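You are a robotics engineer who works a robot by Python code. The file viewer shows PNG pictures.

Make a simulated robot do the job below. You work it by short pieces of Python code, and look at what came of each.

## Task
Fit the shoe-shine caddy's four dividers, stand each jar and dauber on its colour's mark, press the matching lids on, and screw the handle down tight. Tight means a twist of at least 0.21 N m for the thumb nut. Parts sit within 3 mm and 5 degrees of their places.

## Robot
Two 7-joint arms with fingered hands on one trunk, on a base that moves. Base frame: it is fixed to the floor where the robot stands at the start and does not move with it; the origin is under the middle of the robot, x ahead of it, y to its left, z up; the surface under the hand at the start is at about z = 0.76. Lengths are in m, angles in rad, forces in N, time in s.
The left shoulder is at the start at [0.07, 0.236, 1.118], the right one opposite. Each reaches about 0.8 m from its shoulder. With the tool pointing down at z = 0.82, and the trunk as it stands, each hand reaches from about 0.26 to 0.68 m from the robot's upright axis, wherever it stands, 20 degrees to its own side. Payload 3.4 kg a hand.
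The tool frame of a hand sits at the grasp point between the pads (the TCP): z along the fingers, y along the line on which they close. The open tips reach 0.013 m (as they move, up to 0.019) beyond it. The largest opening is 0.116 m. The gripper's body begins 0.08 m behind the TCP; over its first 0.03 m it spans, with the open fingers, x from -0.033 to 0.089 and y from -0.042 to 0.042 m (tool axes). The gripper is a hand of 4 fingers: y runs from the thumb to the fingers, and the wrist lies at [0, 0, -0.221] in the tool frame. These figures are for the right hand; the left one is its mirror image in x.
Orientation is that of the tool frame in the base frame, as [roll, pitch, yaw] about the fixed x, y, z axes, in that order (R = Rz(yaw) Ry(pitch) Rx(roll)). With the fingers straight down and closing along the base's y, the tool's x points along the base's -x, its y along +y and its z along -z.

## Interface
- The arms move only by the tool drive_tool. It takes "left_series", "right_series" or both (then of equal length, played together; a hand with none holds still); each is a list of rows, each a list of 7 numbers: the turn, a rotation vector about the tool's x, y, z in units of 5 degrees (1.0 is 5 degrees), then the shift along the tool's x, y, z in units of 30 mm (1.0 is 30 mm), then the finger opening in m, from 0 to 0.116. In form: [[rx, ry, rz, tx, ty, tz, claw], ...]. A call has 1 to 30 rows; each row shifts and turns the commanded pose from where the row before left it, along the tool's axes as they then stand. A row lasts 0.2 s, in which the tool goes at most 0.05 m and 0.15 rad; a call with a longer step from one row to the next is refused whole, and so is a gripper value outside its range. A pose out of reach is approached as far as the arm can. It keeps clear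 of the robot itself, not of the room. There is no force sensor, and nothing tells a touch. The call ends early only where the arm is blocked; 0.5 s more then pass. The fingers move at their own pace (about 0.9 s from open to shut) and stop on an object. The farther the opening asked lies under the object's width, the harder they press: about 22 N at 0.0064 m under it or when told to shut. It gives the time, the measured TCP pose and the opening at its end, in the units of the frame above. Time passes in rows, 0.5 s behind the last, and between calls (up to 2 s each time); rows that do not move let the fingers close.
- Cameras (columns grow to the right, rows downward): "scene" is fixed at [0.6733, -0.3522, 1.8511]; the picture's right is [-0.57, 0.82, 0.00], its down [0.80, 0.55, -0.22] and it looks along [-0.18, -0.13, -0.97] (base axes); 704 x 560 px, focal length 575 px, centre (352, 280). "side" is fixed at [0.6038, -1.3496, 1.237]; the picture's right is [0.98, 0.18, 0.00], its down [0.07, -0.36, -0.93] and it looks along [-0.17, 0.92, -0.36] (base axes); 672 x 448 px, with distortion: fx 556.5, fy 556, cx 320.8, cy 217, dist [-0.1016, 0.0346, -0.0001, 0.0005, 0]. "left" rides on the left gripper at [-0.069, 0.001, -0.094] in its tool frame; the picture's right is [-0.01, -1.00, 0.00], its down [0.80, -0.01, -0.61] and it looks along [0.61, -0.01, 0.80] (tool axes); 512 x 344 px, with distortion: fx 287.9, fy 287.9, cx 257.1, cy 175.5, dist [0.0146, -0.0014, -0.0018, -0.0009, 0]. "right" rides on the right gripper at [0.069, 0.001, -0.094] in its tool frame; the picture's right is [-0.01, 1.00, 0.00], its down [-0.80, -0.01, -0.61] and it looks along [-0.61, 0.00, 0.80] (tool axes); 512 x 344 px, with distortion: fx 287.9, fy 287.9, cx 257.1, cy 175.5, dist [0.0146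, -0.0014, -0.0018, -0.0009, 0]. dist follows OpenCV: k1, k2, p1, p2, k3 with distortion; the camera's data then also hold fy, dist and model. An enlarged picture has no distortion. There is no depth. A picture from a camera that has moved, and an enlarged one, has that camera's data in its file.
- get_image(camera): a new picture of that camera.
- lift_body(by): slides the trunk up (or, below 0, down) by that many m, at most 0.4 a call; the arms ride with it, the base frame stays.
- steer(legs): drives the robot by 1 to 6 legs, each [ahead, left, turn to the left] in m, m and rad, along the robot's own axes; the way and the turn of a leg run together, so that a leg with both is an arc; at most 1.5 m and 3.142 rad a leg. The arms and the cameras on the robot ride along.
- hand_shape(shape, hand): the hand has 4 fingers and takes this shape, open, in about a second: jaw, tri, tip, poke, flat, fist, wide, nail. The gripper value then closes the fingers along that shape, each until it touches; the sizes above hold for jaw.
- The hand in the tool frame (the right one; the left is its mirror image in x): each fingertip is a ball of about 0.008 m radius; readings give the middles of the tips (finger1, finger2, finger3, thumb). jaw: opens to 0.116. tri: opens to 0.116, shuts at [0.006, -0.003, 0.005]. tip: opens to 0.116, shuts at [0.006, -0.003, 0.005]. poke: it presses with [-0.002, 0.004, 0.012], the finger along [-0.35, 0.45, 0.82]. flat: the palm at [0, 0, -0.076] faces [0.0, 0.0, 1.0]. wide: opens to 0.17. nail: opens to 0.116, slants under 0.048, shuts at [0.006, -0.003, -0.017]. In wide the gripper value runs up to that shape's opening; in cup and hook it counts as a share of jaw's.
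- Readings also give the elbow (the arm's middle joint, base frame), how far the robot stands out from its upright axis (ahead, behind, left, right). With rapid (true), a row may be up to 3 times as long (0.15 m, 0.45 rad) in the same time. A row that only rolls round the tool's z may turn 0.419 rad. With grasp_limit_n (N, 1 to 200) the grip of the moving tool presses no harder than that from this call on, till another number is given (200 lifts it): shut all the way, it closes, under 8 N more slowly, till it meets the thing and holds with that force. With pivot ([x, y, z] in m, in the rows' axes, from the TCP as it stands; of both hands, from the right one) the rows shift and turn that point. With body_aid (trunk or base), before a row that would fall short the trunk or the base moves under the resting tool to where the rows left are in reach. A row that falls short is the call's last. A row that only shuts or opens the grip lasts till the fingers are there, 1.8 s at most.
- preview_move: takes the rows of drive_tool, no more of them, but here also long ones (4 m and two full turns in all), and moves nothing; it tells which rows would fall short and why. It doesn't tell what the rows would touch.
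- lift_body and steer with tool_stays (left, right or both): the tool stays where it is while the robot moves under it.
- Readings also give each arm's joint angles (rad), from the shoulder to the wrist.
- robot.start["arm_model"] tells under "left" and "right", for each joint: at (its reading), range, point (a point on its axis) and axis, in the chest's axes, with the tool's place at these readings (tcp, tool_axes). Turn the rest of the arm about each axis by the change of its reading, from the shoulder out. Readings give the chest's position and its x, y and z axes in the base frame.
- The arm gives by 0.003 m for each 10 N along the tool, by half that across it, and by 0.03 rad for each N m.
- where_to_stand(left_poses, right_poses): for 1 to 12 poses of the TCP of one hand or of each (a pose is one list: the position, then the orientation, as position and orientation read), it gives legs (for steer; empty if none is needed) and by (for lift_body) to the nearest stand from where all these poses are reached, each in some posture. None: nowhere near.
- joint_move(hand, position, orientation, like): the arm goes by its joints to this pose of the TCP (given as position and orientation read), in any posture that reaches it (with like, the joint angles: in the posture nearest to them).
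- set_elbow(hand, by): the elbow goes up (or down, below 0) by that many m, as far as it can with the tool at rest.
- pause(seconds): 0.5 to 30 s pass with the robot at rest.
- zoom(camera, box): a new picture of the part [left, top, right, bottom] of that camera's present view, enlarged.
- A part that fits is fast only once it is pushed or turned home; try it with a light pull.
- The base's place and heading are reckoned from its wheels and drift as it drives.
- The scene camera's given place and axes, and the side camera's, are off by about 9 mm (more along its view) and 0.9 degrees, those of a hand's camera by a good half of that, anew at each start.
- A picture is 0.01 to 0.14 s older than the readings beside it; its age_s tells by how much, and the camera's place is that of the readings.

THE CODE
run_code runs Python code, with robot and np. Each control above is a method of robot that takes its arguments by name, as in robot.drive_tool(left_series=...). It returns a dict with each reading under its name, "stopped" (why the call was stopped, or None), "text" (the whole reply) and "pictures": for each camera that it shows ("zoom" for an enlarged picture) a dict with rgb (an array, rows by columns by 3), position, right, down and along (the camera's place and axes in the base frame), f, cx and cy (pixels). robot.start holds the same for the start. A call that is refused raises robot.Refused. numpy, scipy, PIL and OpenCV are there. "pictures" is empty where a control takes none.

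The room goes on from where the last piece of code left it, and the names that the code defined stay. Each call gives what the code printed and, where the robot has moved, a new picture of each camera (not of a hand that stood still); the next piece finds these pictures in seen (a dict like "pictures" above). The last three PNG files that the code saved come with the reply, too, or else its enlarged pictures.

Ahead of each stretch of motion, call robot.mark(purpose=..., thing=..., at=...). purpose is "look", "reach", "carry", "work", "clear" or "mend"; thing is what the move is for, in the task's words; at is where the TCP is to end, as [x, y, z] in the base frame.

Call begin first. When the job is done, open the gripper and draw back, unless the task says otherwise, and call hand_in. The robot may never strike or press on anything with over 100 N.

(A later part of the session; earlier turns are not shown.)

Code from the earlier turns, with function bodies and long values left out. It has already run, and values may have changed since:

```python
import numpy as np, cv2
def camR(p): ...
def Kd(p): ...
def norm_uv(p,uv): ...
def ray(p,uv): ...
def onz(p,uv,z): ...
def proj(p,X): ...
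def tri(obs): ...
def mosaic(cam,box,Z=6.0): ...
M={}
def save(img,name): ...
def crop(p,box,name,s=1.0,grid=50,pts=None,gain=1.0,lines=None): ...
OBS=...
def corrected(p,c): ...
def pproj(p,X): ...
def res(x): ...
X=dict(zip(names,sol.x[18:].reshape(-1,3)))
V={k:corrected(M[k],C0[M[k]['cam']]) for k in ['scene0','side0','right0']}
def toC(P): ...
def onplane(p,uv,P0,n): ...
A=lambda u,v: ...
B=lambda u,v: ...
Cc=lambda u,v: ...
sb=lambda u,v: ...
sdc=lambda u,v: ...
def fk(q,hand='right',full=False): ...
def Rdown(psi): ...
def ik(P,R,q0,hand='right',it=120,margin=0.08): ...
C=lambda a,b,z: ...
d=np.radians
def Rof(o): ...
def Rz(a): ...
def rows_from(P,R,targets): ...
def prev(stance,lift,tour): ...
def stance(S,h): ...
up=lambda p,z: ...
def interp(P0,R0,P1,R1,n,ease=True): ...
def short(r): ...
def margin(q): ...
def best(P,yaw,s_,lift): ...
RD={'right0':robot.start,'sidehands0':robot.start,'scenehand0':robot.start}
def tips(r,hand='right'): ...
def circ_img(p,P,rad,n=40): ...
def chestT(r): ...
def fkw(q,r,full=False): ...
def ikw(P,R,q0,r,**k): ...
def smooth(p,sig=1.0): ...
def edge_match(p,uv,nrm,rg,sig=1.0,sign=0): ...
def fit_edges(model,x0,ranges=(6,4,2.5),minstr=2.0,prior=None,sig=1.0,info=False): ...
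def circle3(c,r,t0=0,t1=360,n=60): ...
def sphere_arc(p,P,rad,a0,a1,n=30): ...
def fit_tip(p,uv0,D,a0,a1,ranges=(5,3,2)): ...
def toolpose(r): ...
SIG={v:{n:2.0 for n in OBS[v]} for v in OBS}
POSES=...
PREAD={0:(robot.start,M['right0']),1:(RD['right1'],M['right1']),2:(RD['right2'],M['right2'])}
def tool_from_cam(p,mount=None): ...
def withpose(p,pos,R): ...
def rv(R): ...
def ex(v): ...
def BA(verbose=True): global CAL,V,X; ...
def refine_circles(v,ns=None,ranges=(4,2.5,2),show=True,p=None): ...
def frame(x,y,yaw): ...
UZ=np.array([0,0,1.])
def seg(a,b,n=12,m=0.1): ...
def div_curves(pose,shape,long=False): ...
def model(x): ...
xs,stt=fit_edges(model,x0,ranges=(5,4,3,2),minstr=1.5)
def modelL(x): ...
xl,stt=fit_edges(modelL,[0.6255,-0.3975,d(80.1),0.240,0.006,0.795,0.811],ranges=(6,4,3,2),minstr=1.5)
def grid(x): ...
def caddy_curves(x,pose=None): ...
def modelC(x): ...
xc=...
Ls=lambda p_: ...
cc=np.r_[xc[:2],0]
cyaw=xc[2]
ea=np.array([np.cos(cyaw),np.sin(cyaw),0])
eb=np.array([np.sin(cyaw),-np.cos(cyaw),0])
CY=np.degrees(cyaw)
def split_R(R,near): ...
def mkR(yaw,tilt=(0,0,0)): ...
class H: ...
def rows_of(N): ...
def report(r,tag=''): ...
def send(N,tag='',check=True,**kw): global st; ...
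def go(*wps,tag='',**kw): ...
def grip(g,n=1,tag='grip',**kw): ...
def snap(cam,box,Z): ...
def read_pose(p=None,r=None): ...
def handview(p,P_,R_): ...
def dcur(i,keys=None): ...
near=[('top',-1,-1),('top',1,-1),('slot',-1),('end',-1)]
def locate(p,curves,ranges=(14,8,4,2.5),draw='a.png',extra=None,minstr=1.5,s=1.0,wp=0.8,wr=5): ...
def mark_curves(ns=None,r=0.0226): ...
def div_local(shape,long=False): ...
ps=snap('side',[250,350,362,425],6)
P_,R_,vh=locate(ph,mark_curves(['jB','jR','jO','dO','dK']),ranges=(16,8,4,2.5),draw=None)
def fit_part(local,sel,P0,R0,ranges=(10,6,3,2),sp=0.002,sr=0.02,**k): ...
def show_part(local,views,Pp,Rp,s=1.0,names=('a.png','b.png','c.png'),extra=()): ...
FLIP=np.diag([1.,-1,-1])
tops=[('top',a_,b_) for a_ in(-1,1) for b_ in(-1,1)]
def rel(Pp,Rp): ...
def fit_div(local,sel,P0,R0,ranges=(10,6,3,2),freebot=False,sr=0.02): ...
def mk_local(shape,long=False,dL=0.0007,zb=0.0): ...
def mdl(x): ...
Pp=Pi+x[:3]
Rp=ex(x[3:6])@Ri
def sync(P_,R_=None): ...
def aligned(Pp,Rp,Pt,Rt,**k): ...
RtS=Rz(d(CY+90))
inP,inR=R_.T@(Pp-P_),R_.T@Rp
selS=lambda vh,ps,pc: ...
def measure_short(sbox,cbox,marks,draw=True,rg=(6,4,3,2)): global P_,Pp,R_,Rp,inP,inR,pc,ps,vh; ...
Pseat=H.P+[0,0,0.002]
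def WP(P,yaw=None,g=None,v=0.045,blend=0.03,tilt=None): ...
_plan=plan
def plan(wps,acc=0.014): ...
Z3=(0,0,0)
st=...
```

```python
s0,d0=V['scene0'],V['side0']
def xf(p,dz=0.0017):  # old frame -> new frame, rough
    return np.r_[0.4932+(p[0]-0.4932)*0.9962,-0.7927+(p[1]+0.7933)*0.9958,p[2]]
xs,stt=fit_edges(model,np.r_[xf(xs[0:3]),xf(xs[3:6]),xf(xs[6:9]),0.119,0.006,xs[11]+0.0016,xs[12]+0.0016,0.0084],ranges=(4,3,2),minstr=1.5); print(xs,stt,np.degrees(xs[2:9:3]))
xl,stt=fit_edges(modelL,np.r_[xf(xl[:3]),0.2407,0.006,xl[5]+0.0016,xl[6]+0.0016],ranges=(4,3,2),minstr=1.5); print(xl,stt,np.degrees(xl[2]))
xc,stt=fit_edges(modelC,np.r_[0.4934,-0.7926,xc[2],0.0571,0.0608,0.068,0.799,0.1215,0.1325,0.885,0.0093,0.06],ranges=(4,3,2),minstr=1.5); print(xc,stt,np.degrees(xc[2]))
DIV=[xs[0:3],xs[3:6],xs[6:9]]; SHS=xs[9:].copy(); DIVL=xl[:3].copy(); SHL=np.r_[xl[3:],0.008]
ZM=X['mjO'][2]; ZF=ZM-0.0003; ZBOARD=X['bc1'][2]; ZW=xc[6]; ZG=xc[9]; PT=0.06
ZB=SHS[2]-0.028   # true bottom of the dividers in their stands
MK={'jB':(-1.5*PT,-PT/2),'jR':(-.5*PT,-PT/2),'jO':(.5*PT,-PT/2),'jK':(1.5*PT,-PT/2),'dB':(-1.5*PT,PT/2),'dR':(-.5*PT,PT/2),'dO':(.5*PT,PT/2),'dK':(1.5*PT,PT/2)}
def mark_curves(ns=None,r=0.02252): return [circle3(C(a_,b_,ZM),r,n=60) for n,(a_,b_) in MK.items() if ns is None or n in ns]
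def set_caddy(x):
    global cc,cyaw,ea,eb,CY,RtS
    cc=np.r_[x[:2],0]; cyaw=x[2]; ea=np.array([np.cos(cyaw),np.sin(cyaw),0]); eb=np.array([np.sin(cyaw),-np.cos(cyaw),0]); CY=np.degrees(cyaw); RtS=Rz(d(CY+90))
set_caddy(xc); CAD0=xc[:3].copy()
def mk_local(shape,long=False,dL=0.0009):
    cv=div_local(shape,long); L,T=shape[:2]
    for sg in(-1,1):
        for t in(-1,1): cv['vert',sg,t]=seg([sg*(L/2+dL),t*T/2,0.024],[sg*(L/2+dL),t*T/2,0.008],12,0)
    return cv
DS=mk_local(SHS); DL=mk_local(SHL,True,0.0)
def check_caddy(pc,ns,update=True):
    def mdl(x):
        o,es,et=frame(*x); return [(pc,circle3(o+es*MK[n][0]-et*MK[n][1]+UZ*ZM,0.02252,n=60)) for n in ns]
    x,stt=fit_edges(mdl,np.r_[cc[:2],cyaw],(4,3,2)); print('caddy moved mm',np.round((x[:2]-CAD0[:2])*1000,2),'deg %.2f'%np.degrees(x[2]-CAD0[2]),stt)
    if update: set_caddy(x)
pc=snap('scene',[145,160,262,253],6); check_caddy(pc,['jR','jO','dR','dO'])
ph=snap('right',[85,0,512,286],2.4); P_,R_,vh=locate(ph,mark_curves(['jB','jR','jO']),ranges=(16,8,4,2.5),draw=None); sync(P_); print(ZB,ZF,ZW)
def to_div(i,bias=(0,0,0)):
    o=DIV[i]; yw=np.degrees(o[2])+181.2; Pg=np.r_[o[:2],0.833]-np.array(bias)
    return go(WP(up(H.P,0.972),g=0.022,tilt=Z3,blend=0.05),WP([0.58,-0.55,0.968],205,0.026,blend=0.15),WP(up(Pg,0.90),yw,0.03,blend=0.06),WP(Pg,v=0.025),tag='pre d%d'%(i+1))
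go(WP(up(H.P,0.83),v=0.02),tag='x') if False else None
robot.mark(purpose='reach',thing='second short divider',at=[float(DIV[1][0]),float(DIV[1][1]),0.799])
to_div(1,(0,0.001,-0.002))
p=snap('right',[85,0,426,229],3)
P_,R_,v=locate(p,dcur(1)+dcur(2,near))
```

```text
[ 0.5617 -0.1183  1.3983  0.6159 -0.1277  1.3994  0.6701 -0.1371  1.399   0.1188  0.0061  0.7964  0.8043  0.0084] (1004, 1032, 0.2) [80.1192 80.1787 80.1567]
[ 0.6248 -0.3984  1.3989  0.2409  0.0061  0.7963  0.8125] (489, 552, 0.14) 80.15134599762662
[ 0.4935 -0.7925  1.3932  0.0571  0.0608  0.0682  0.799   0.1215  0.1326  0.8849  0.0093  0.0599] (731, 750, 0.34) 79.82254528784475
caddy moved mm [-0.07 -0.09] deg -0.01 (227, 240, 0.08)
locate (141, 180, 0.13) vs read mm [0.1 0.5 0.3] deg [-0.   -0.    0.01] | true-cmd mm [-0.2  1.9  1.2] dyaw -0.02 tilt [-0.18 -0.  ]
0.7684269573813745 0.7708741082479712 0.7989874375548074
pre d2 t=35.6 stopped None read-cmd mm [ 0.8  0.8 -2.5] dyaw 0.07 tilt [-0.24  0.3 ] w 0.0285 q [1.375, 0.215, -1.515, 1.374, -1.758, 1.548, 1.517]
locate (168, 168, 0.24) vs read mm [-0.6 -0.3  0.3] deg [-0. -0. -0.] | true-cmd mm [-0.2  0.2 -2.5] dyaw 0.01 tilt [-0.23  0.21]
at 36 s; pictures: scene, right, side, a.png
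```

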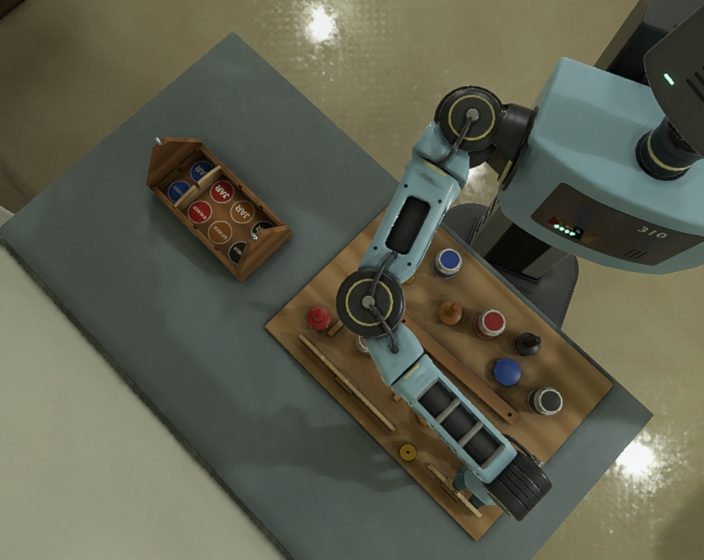

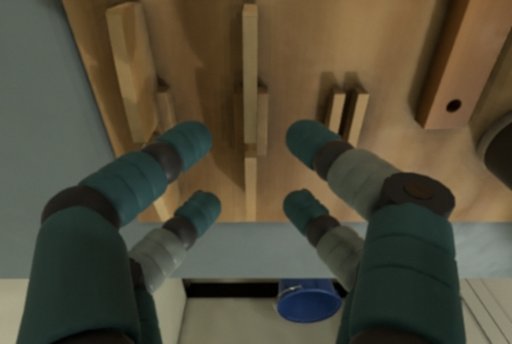

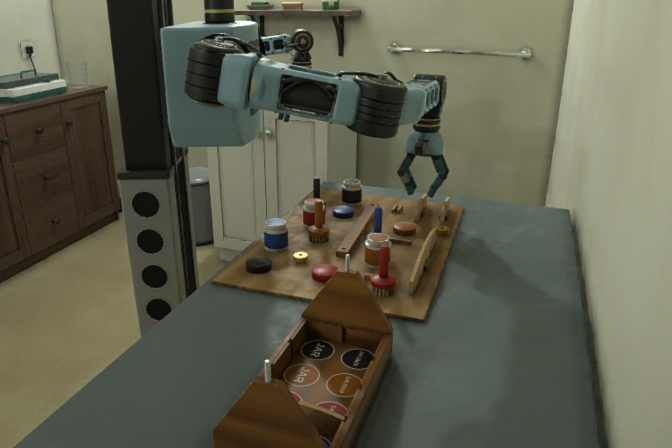

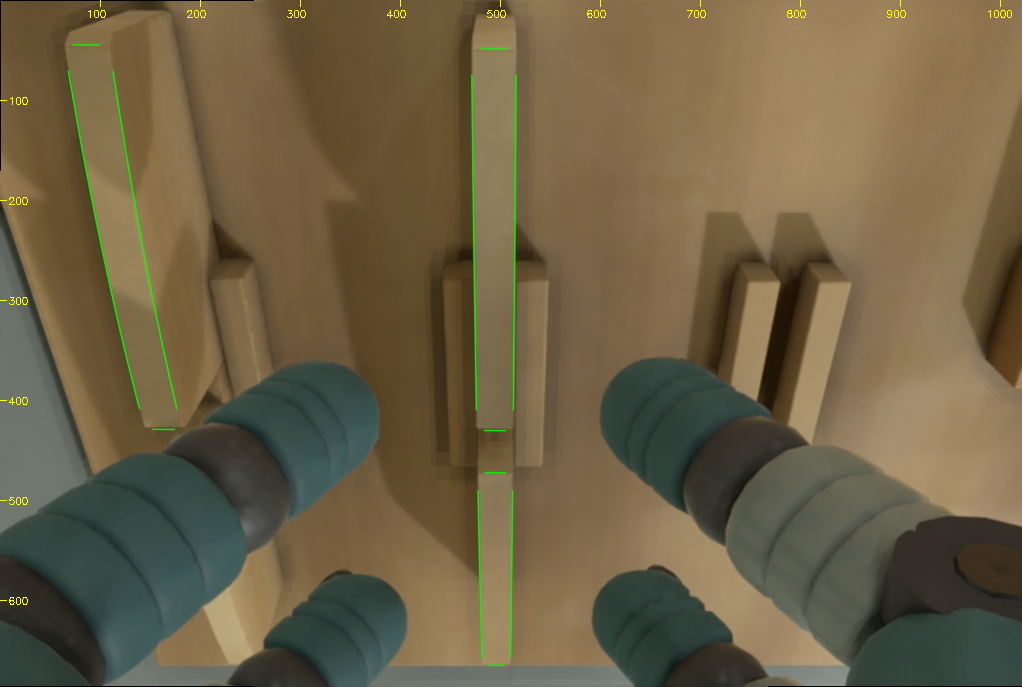

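```python
def pick_carry_short(i,a_slot,name):
    global inP,inR
    o=DIV[i]; sync(P_)
    go(WP([o[0],o[1],0.7985],None,0.024,v=0.015),tag='down'); r=grip(0.0,tag='close'); print(r['right_fingertips'])
    tgt=C(a_slot,0,0.8335)+[0,0.001,-0.0015]
    robot.mark(purpose='carry',thing=name,at=[float(tgt[0]),float(tgt[1]),0.801])
    go(WP(up(H.P,0.82),v=0.015,blend=0.004),WP(up(H.P,0.94),blend=0.07),WP([0.58,-0.52,0.972],205,blend=0.15),WP(up(tgt,0.972),CY+91.3,blend=0.05),WP(tgt,v=0.035),tag='carry')
    inP=np.array([0,0,0.030]); inR=ex([0,0,d(1.4)])@FLIP
pick_carry_short(1,0.0,'second short divider')
measure_short([255,335,367,410],[160,150,277,243],['jB','jR','jO','jK','dK'],rg=(10,6,4,2))
```

```text
down t=36.7 stopped None read-cmd mm [ 0.1 -0.2 -0.6] dyaw 0.07 tilt [-0.35  0.38] w 0.0244 q [1.326, 0.199, -1.55, 1.33, -1.794, 1.491, 1.499]
close t=38.4 stopped None read-cmd mm [ 0.  -0.2 -0.6] dyaw 0.07 tilt [-0.24  0.36] w 0.0037 q [1.325, 0.199, -1.55, 1.332, -1.794, 1.489, 1.501]
[[0.0187, 0.0093, 0.0037], [-0.0192, 0.0083, 0.0039], [-0.0182, -0.0078, 0.0035], [0.0195, -0.0068, 0.0027]]
carry t=44.9 stopped None read-cmd mm [1.2 0.3 1. ] dyaw -0.14 tilt [0.1  0.04] w 0.0037 q [1.454, 2.072, -1.703, 1.712, -1.548, 1.328, 1.573]
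locate (226, 300, 0.19) vs read mm [-0.1  0.1  0.3] deg [-0.   -0.    0.02] | true-cmd mm [ 0.4 -0.4  2. ] dyaw -0.13 tilt [-0.01 -0.02]
(312, 360, 0.29) [ 0.      0.0001  0.0001 -0.0176  0.0088  0.0044 -0.    ]
part bottom centre (a,b,z) [0.0007 0.0003 0.8041] yaw vs caddy 0.02 x-slope 0.29 lean 1.08
in tool [0.     0.0001 0.0299] [1.0776 0.3249 1.1498]
at 45 s; pictures: scene, right, side, a.png, b.png, c.png
```

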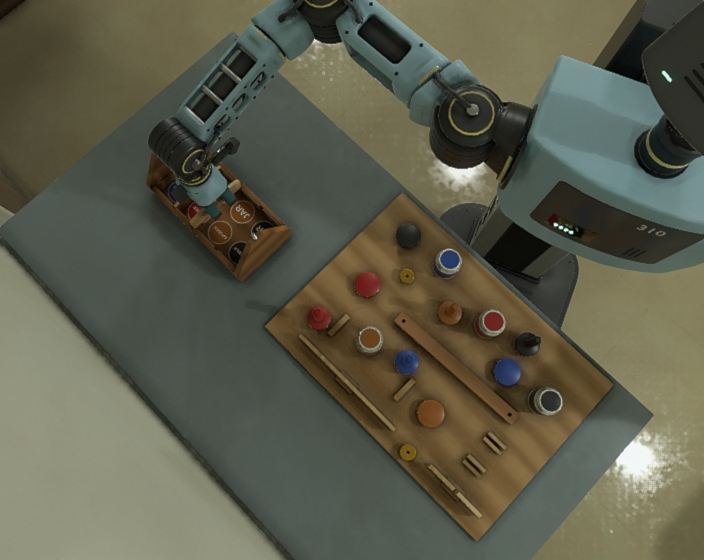

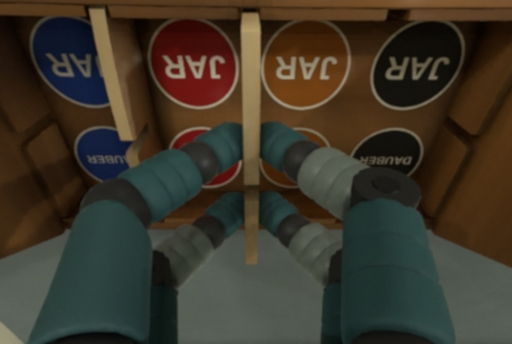

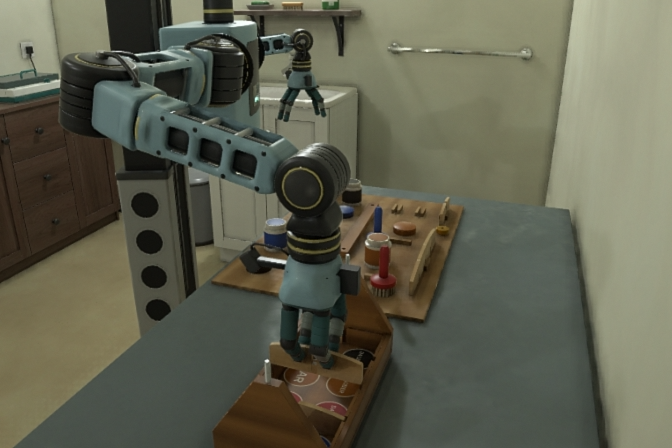

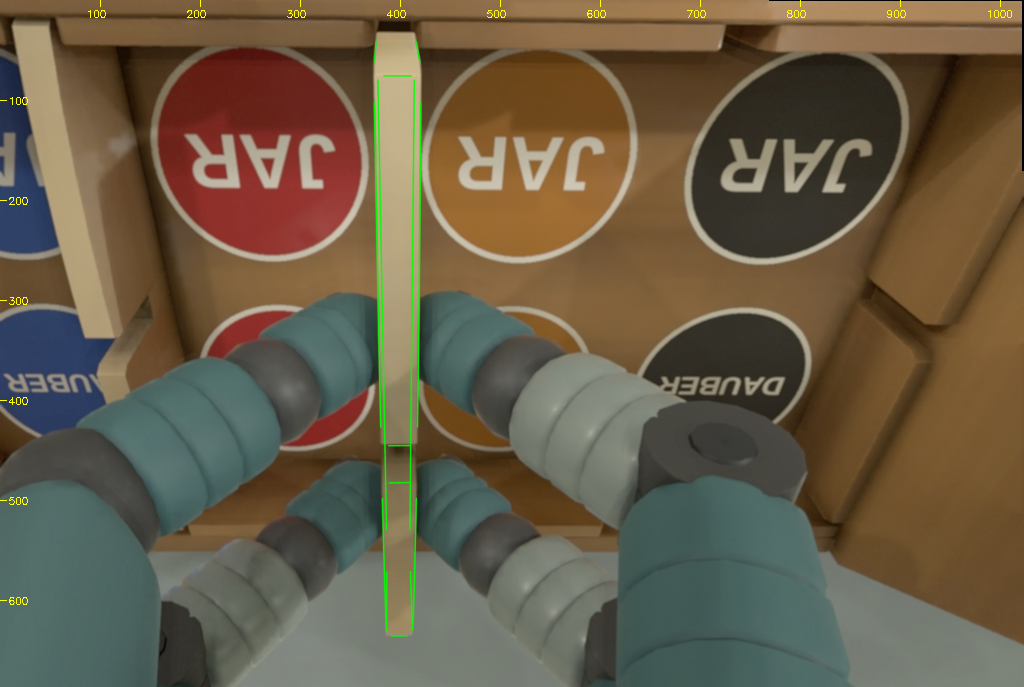

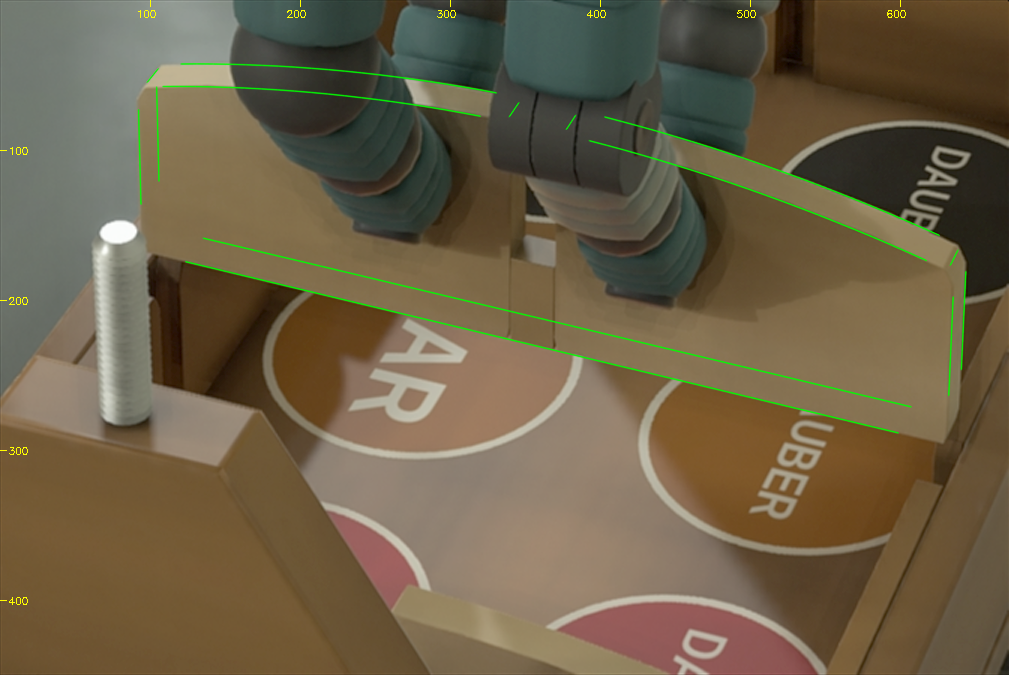

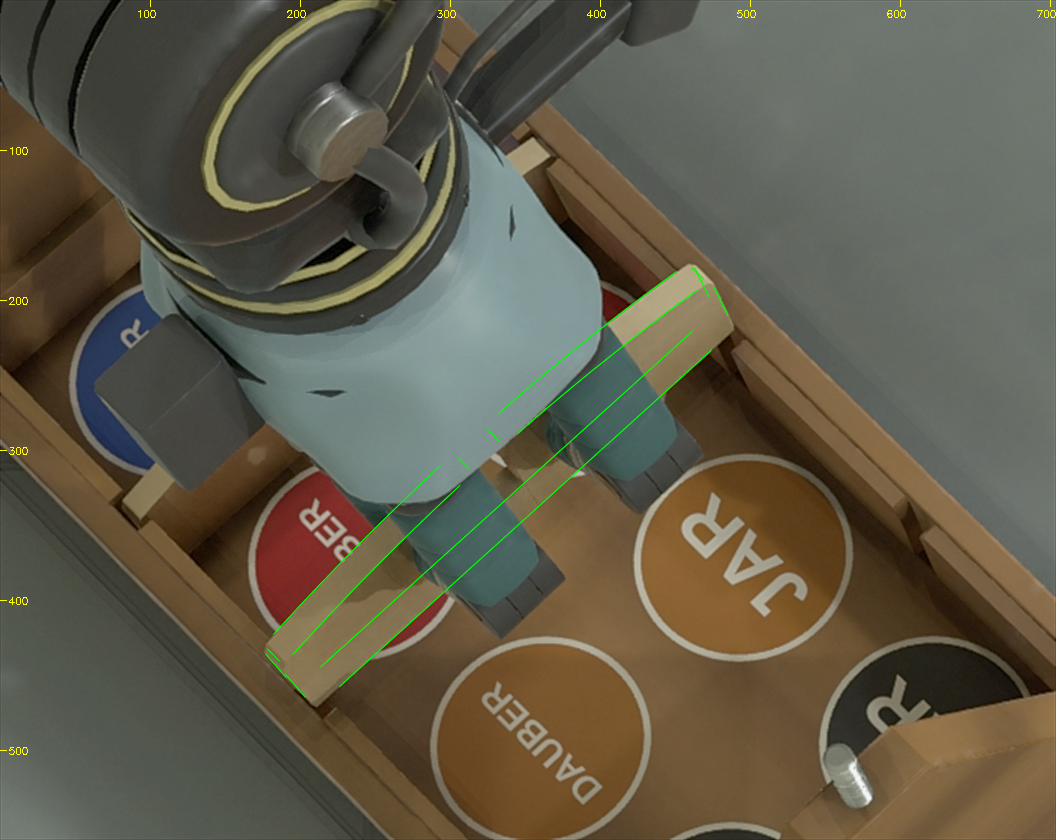

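```python
def insert_short(a_slot):
    sync(P_)
    w1=aligned(Pp,Rp,C(a_slot,0,ZW+0.002),RtS,v=0.005,blend=0.001); w2=aligned(Pp,Rp,C(a_slot,0,ZF-0.003),RtS,v=0.007)
    go(w1,w2,tag='insert')
insert_short(0.0)
measure_short([255,345,367,420],[160,150,277,243],['jB','jR','jO','jK'],rg=(12,6,4,2),draw=False)
crop(ps,[0,0,680,450],'a.png',s=1.5,gain=1.5)
```

```text
insert t=46.8 stopped None read-cmd mm [-0.7 -0.2  2.3] dyaw -0.12 tilt [ 0.88 -0.55] w 0.0037 q [1.438, 2.039, -1.799, 1.667, -1.525, 1.213, 1.55]
locate (150, 240, 0.12) vs read mm [0.6 0.7 0.3] deg [-0. -0.  0.] | true-cmd mm [-0.3  0.3  2.9] dyaw -0.12 tilt [ 0.82 -0.54]
(264, 360, 0.25) [-0.0003 -0.0001  0.0003  0.0009  0.0003  0.0011  0.    ]
part bottom centre (a,b,z) [ 0.     -0.0006  0.7711] yaw vs caddy 0.07 x-slope -0.04 lean 0.12
in tool [ 0.0003 -0.      0.0295] [1.027  0.3538 1.0891]
at 47 s; pictures: scene, right, side, a.png
```

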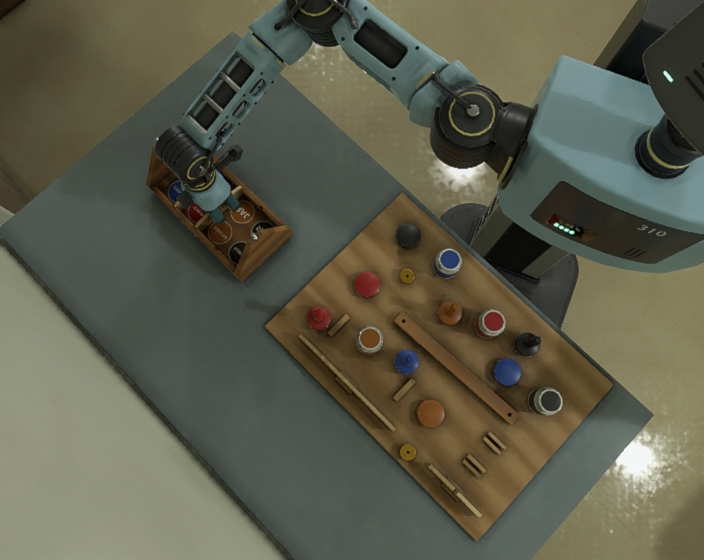

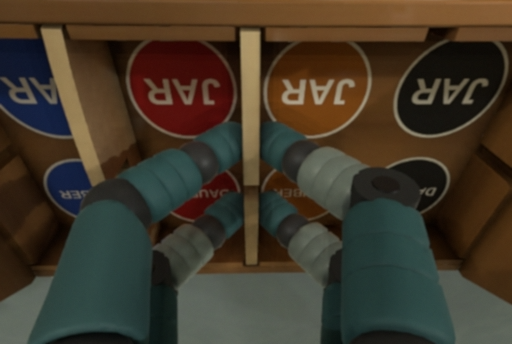

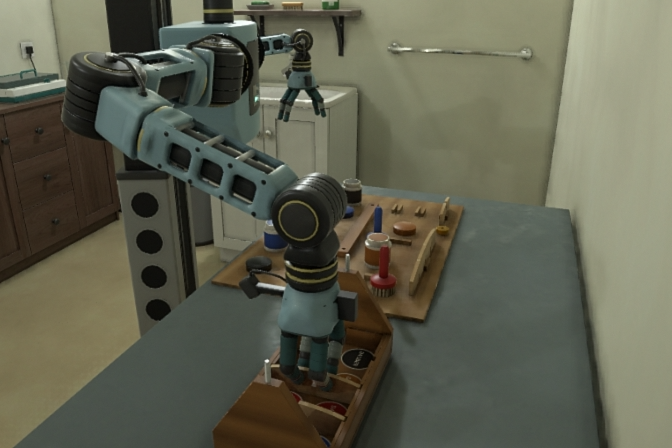

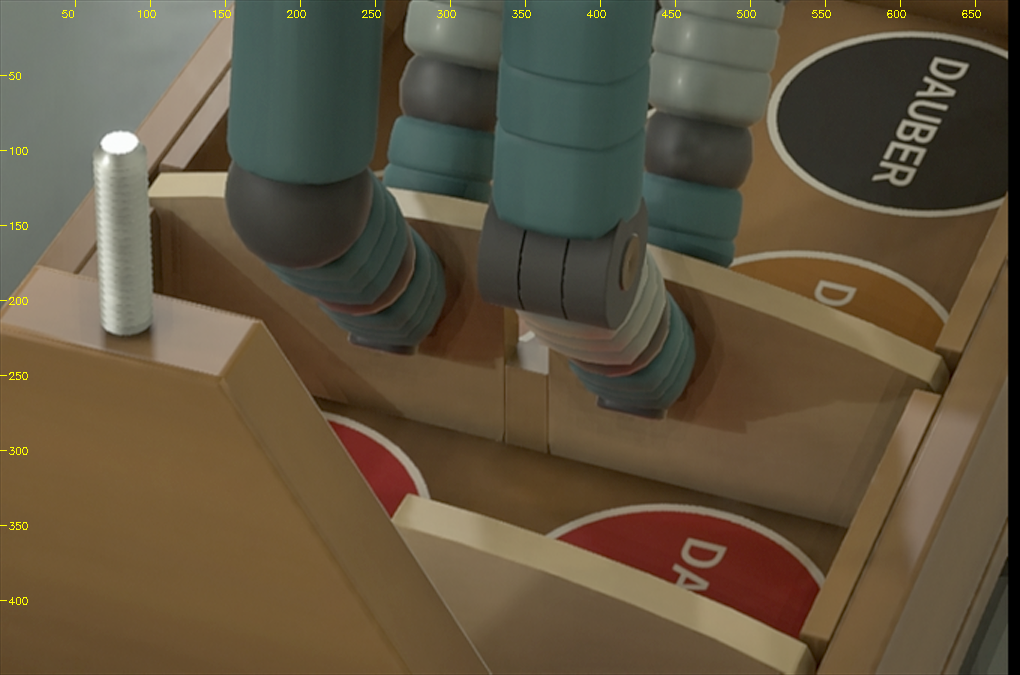

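```python
robot.mark(purpose='clear',thing='second short divider',at=[float(H.P[0]),float(H.P[1]),0.97])
grip(0.018,tag='open')
robot.mark(purpose='reach',thing='third short divider',at=[float(DIV[2][0]),float(DIV[2][1]),0.799])
to_div(2,(0,0.0,-0.003))
p=snap('right',[85,0,426,229],3)
P_,R_,v=locate(p,dcur(2))
```

```text
open t=47.7 stopped None read-cmd mm [ 0.4 -0.4  0.9] dyaw -0.12 tilt [ 0.89 -0.43] w 0.019 q [1.438, 2.037, -1.805, 1.667, -1.524, 1.208, 1.548]
pre d3 t=53.9 stopped None read-cmd mm [ 1.8  1.2 -3. ] dyaw -0.02 tilt [-0.32  0.2 ] w 0.0291 q [1.396, 0.154, -1.499, 1.11, -1.745, 1.538, 1.316]
locate (102, 112, 0.21) vs read mm [-0.1  0.2 -0.7] deg [-0.    0.   -0.01] | true-cmd mm [ 1.7  1.5 -3.1] dyaw -0.01 tilt [-0.31  0.09]
at 54 s; pictures: scene, right, side, a.png
```

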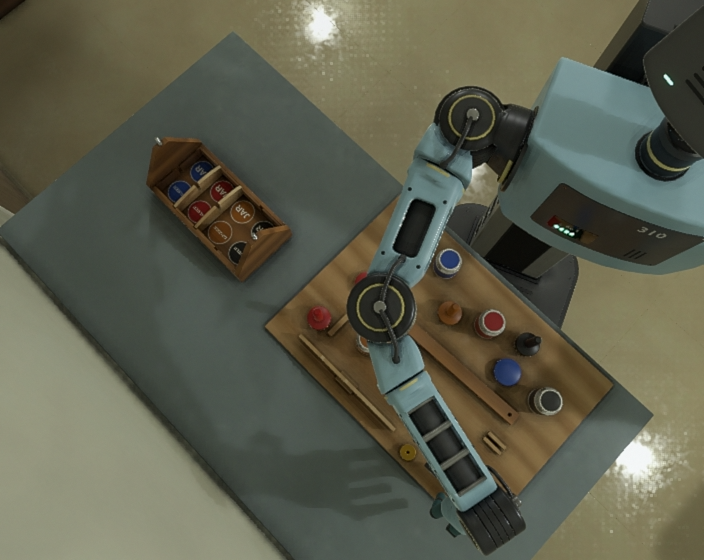

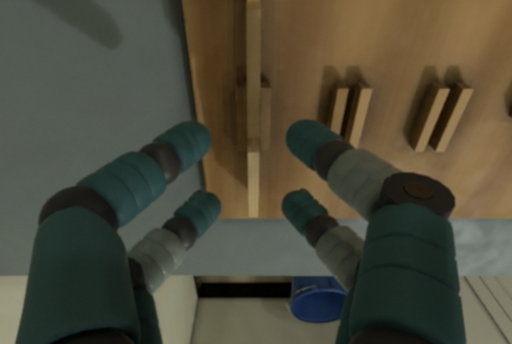

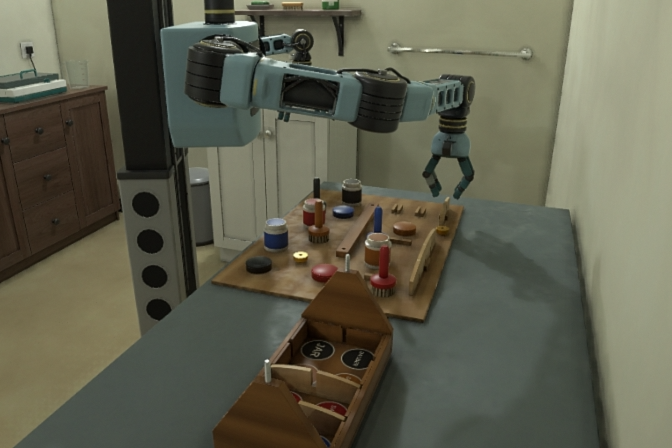

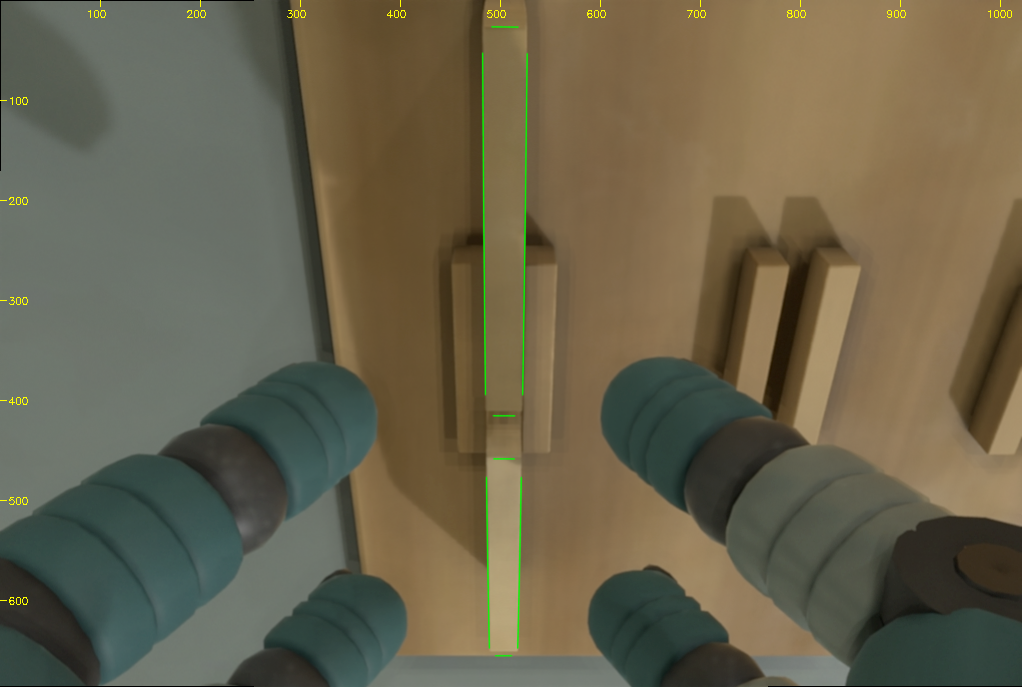

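```python
pick_carry_short(2,0.06,'third short divider')
measure_short([275,310,387,385],[180,170,297,263],['jB','jR','jO','jK','dR'],rg=(10,6,4,2))
```

```text
down t=55.0 stopped None read-cmd mm [-0.9 -1.9  0.2] dyaw -0.02 tilt [-0.32  0.2 ] w 0.0225 q [1.342, 0.15, -1.531, 1.093, -1.775, 1.477, 1.309]
close t=56.4 stopped None read-cmd mm [-0.7 -1.9  0.2] dyaw -0.02 tilt [-0.32  0.2 ] w 0.0003 q [1.342, 0.15, -1.529, 1.093, -1.775, 1.477, 1.309]
[[0.0183, 0.0089, 0.0053], [-0.0197, 0.0085, 0.0035], [-0.0188, -0.0068, 0.0035], [0.0192, -0.0063, 0.0037]]
carry t=62.7 stopped None read-cmd mm [-1.7 -2.6  2.5] dyaw 0.03 tilt [-0.13  0.14] w 0.0002 q [1.429, 2.072, -1.684, 1.906, -1.587, 1.326, 1.766]
locate (164, 300, 0.15) vs read mm [-0.8  0.7  0.6] deg [ 0. -0.  0.] | true-cmd mm [-2.3 -2.2  3.7] dyaw 0.06 tilt [-0.17  0.09]
(302, 360, 0.26) [ 0.0016 -0.0004  0.0003 -0.0369  0.0032  0.0046 -0.    ]
part bottom centre (a,b,z) [ 0.0582 -0.0005  0.806 ] yaw vs caddy 0.22 x-slope -0.13 lean 2.29
in tool [-0.0016 -0.0002  0.0297] [ 2.1164 -0.1701  1.1418]
at 63 s; pictures: scene, right, side, a.png, b.png, c.png
```

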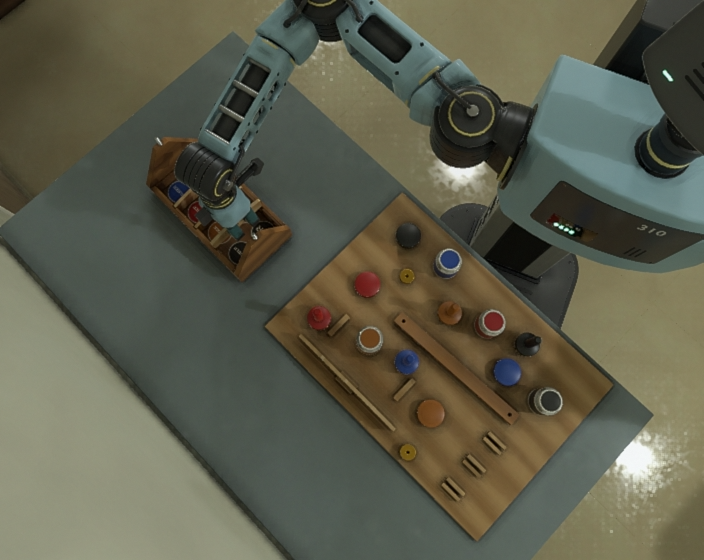

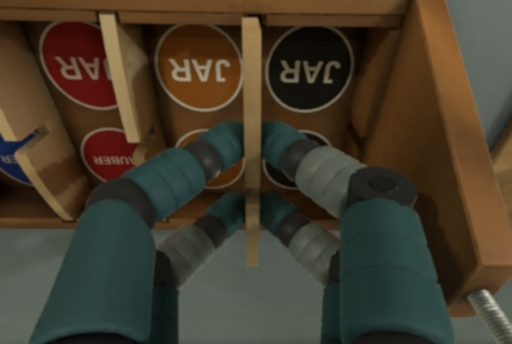

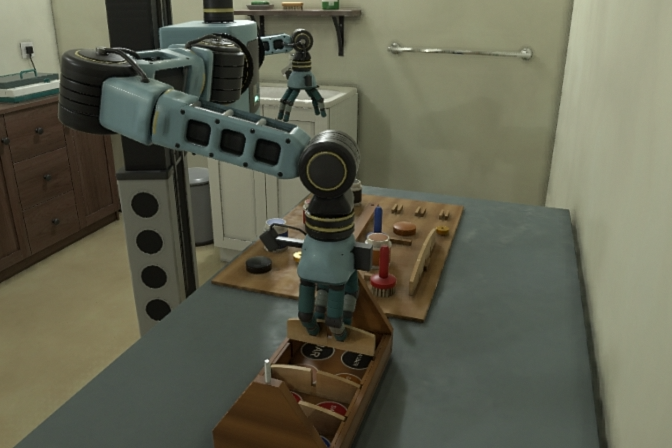

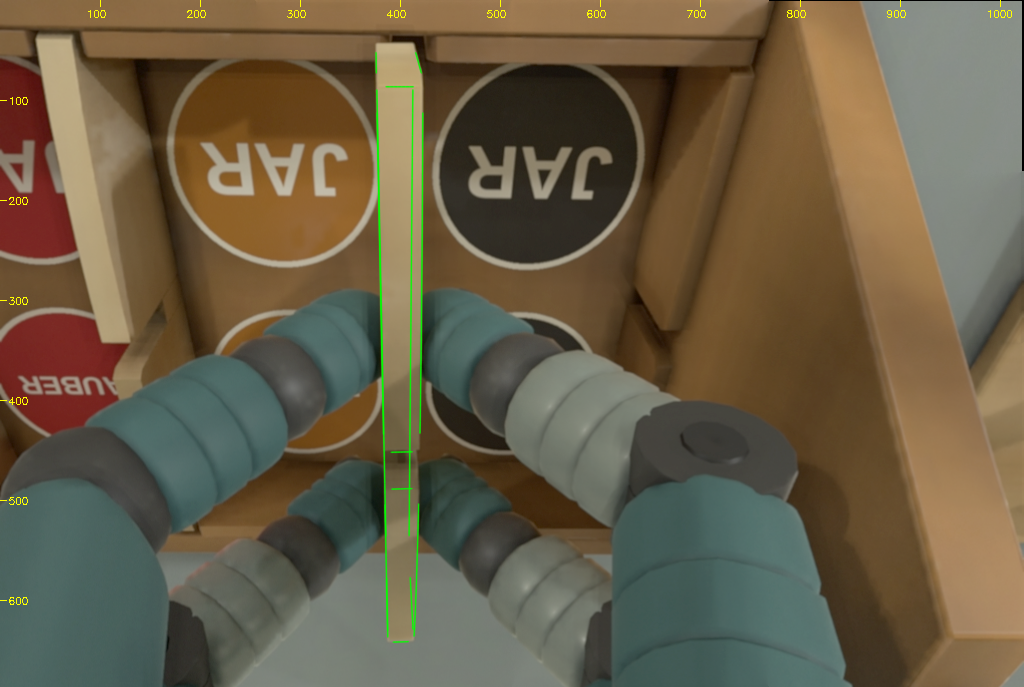

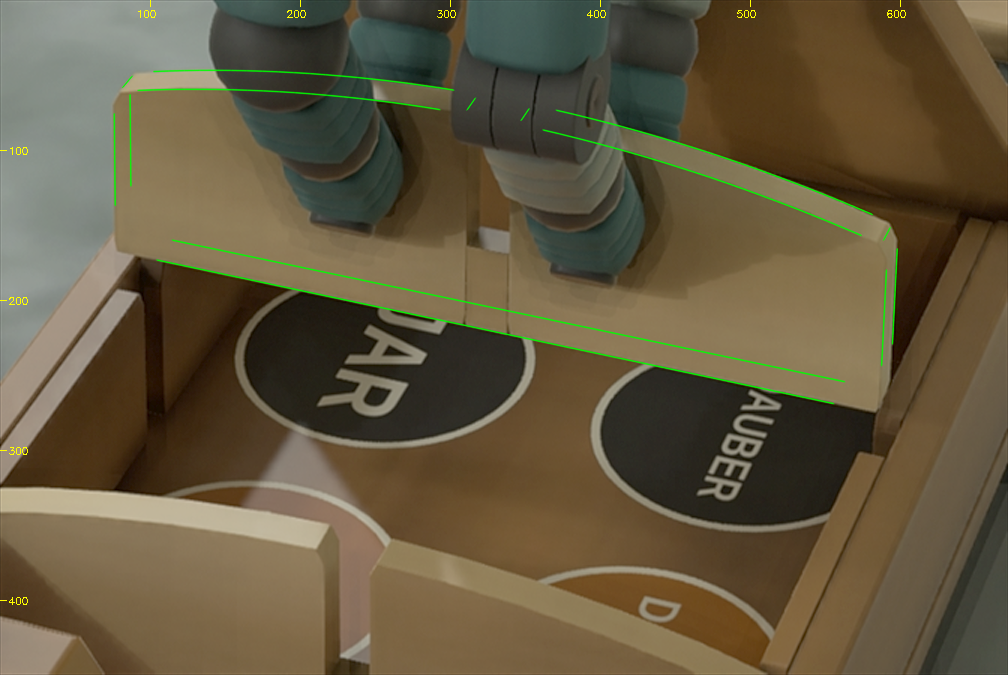

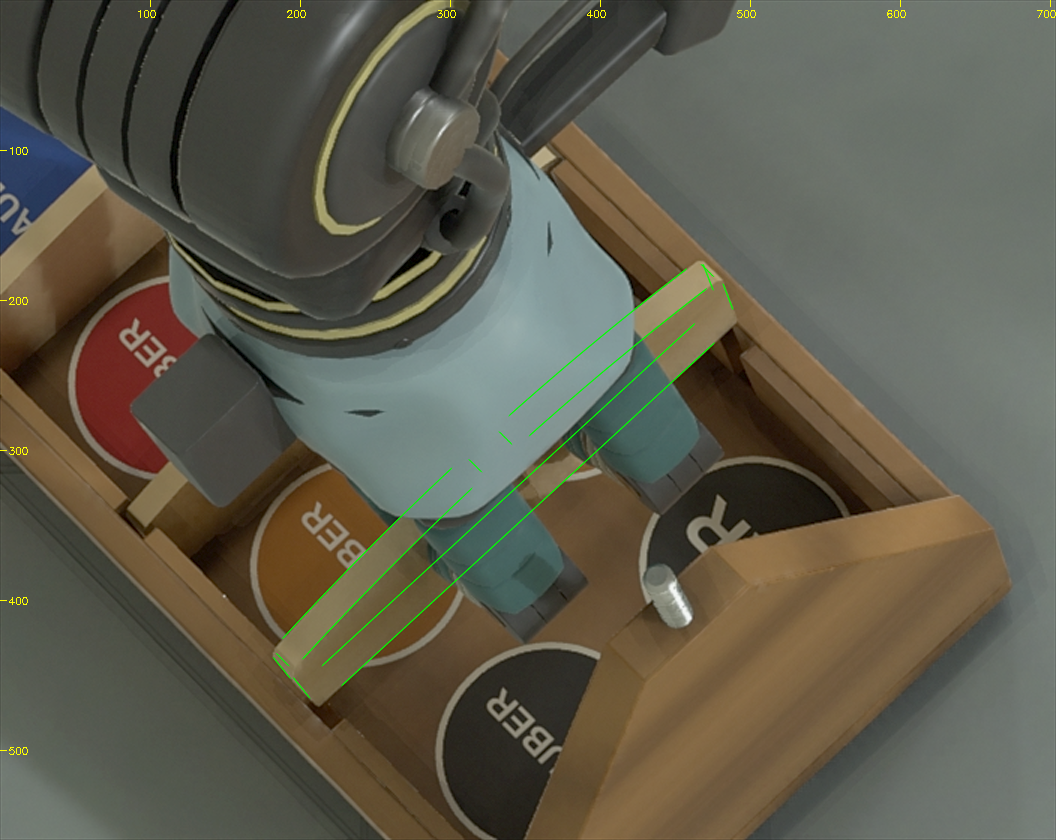

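```python
insert_short(0.06)
measure_short([275,325,387,400],[180,170,297,263],['jR','jO','jK'],rg=(12,6,4,2),draw=False)
crop(ps,[0,0,680,450],'a.png',s=1.5,gain=1.5)
```

```text
insert t=64.6 stopped None read-cmd mm [2.1 0.3 2. ] dyaw 0.02 tilt [ 2.06 -0.39] w 0.0009 q [1.407, 2.026, -1.782, 1.841, -1.559, 1.201, 1.74]
locate (95, 180, 0.08) vs read mm [-0.3  0.1 -0. ] deg [-0. -0.  0.] | true-cmd mm [0.6 0.7 2.7] dyaw -0.01 tilt [ 2.06 -0.34]
(270, 360, 0.32) [-0.0003 -0.0003  0.0005  0.0013  0.002   0.0014  0.    ]
part bottom centre (a,b,z) [0.0604 0.0004 0.7711] yaw vs caddy 0.01 x-slope -0.03 lean -0.03
in tool [-0.0014 -0.0005  0.0291] [ 2.0611 -0.0419  1.0621]
at 65 s; pictures: scene, right, side, a.png
```

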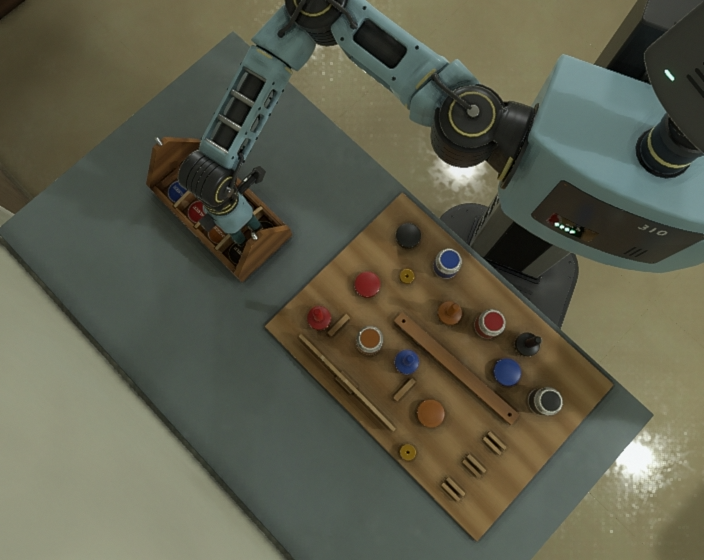

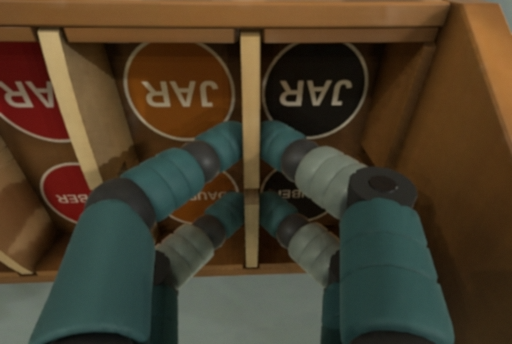

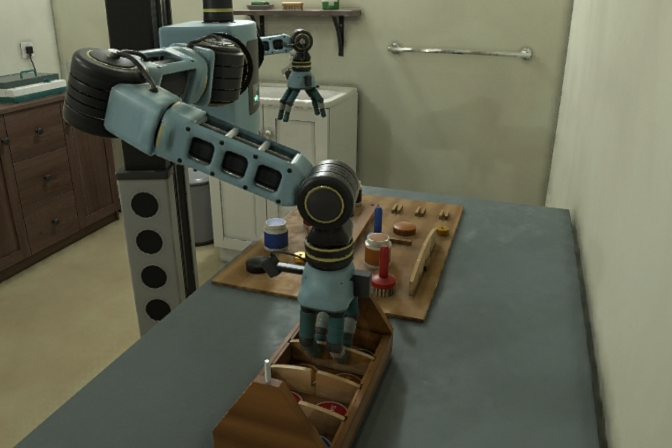

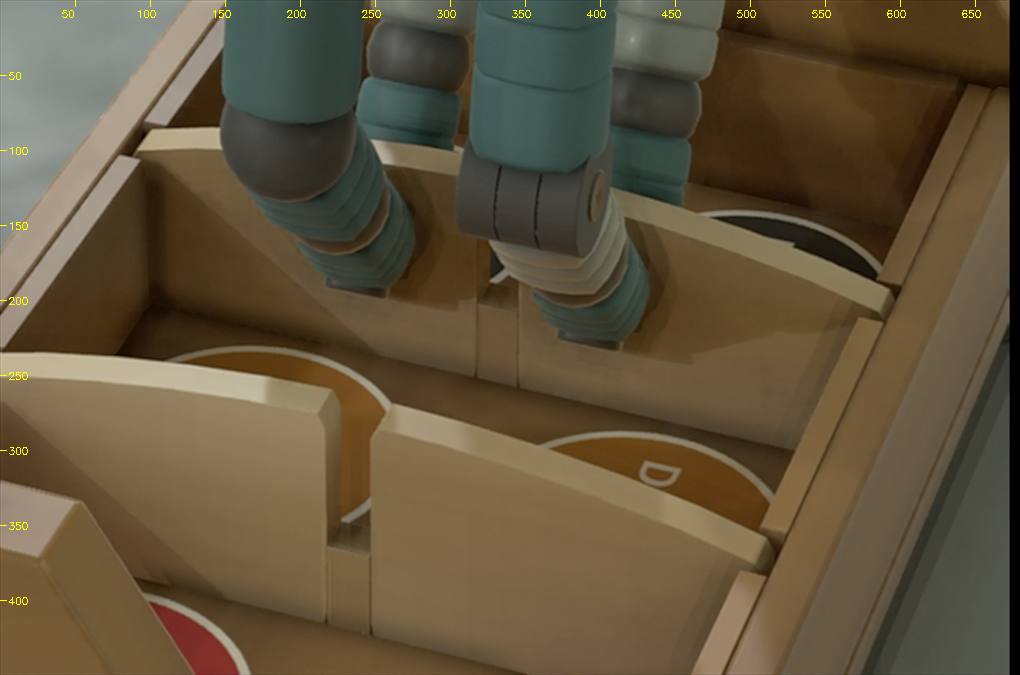

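```python
robot.mark(purpose='clear',thing='third short divider',at=[float(H.P[0]),float(H.P[1]),0.95])
grip(0.016,tag='open')
o=DIVL; yw=np.degrees(o[2])+181.1
robot.mark(purpose='reach',thing='long divider',at=[float(o[0]),float(o[1]),0.807])
Pg=np.r_[o[:2],0.842]+[-0.001,-0.001,0.002]
go(WP(up(H.P,0.86),tilt=Z3,blend=0.01),WP(up(H.P,0.965),g=0.018,blend=0.035),WP([0.585,-0.56,0.955],225,0.026,blend=0.1),WP(up(Pg,0.90),yw,0.03,blend=0.05),WP(Pg,v=0.025),tag='pre L')
p=snap('right',[85,0,512,286],2.4)
cv=div_curves(DIVL,SHL,True)
P_,R_,v=locate(p,[cv[k] for k in tops+[('end',1)]]+[circle3(X['nut2'],0.0031),circle3(X['dB'],0.0044)])
pc=snap('scene',[150,150,300,270],4.7); check_caddy(pc,['jR','jO','dR','dO','jB','dB'])
```

```text
open t=65.6 stopped None read-cmd mm [ 1.3  2.  -1.8] dyaw 0.02 tilt [ 2.19 -0.29] w 0.0169 q [1.405, 2.023, -1.791, 1.841, -1.559, 1.192, 1.742]
pre L t=70.9 stopped None read-cmd mm [ 1.5  2.  -2.8] dyaw -0.09 tilt [-0.29  0.01] w 0.0286 q [1.292, 1.107, -1.429, 1.941, -1.73, 1.517, 1.196]
locate (215, 288, 0.28) vs read mm [-0.   0.2 -0.4] deg [ 0. -0.  0.] | true-cmd mm [ 1.1  2.3 -2.4] dyaw -0.14 tilt [-0.26 -0.04]
caddy moved mm [-0.08 -0.01] deg -0.01 (284, 360, 0.11)
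at 71 s; pictures: scene, right, side, a.png
```

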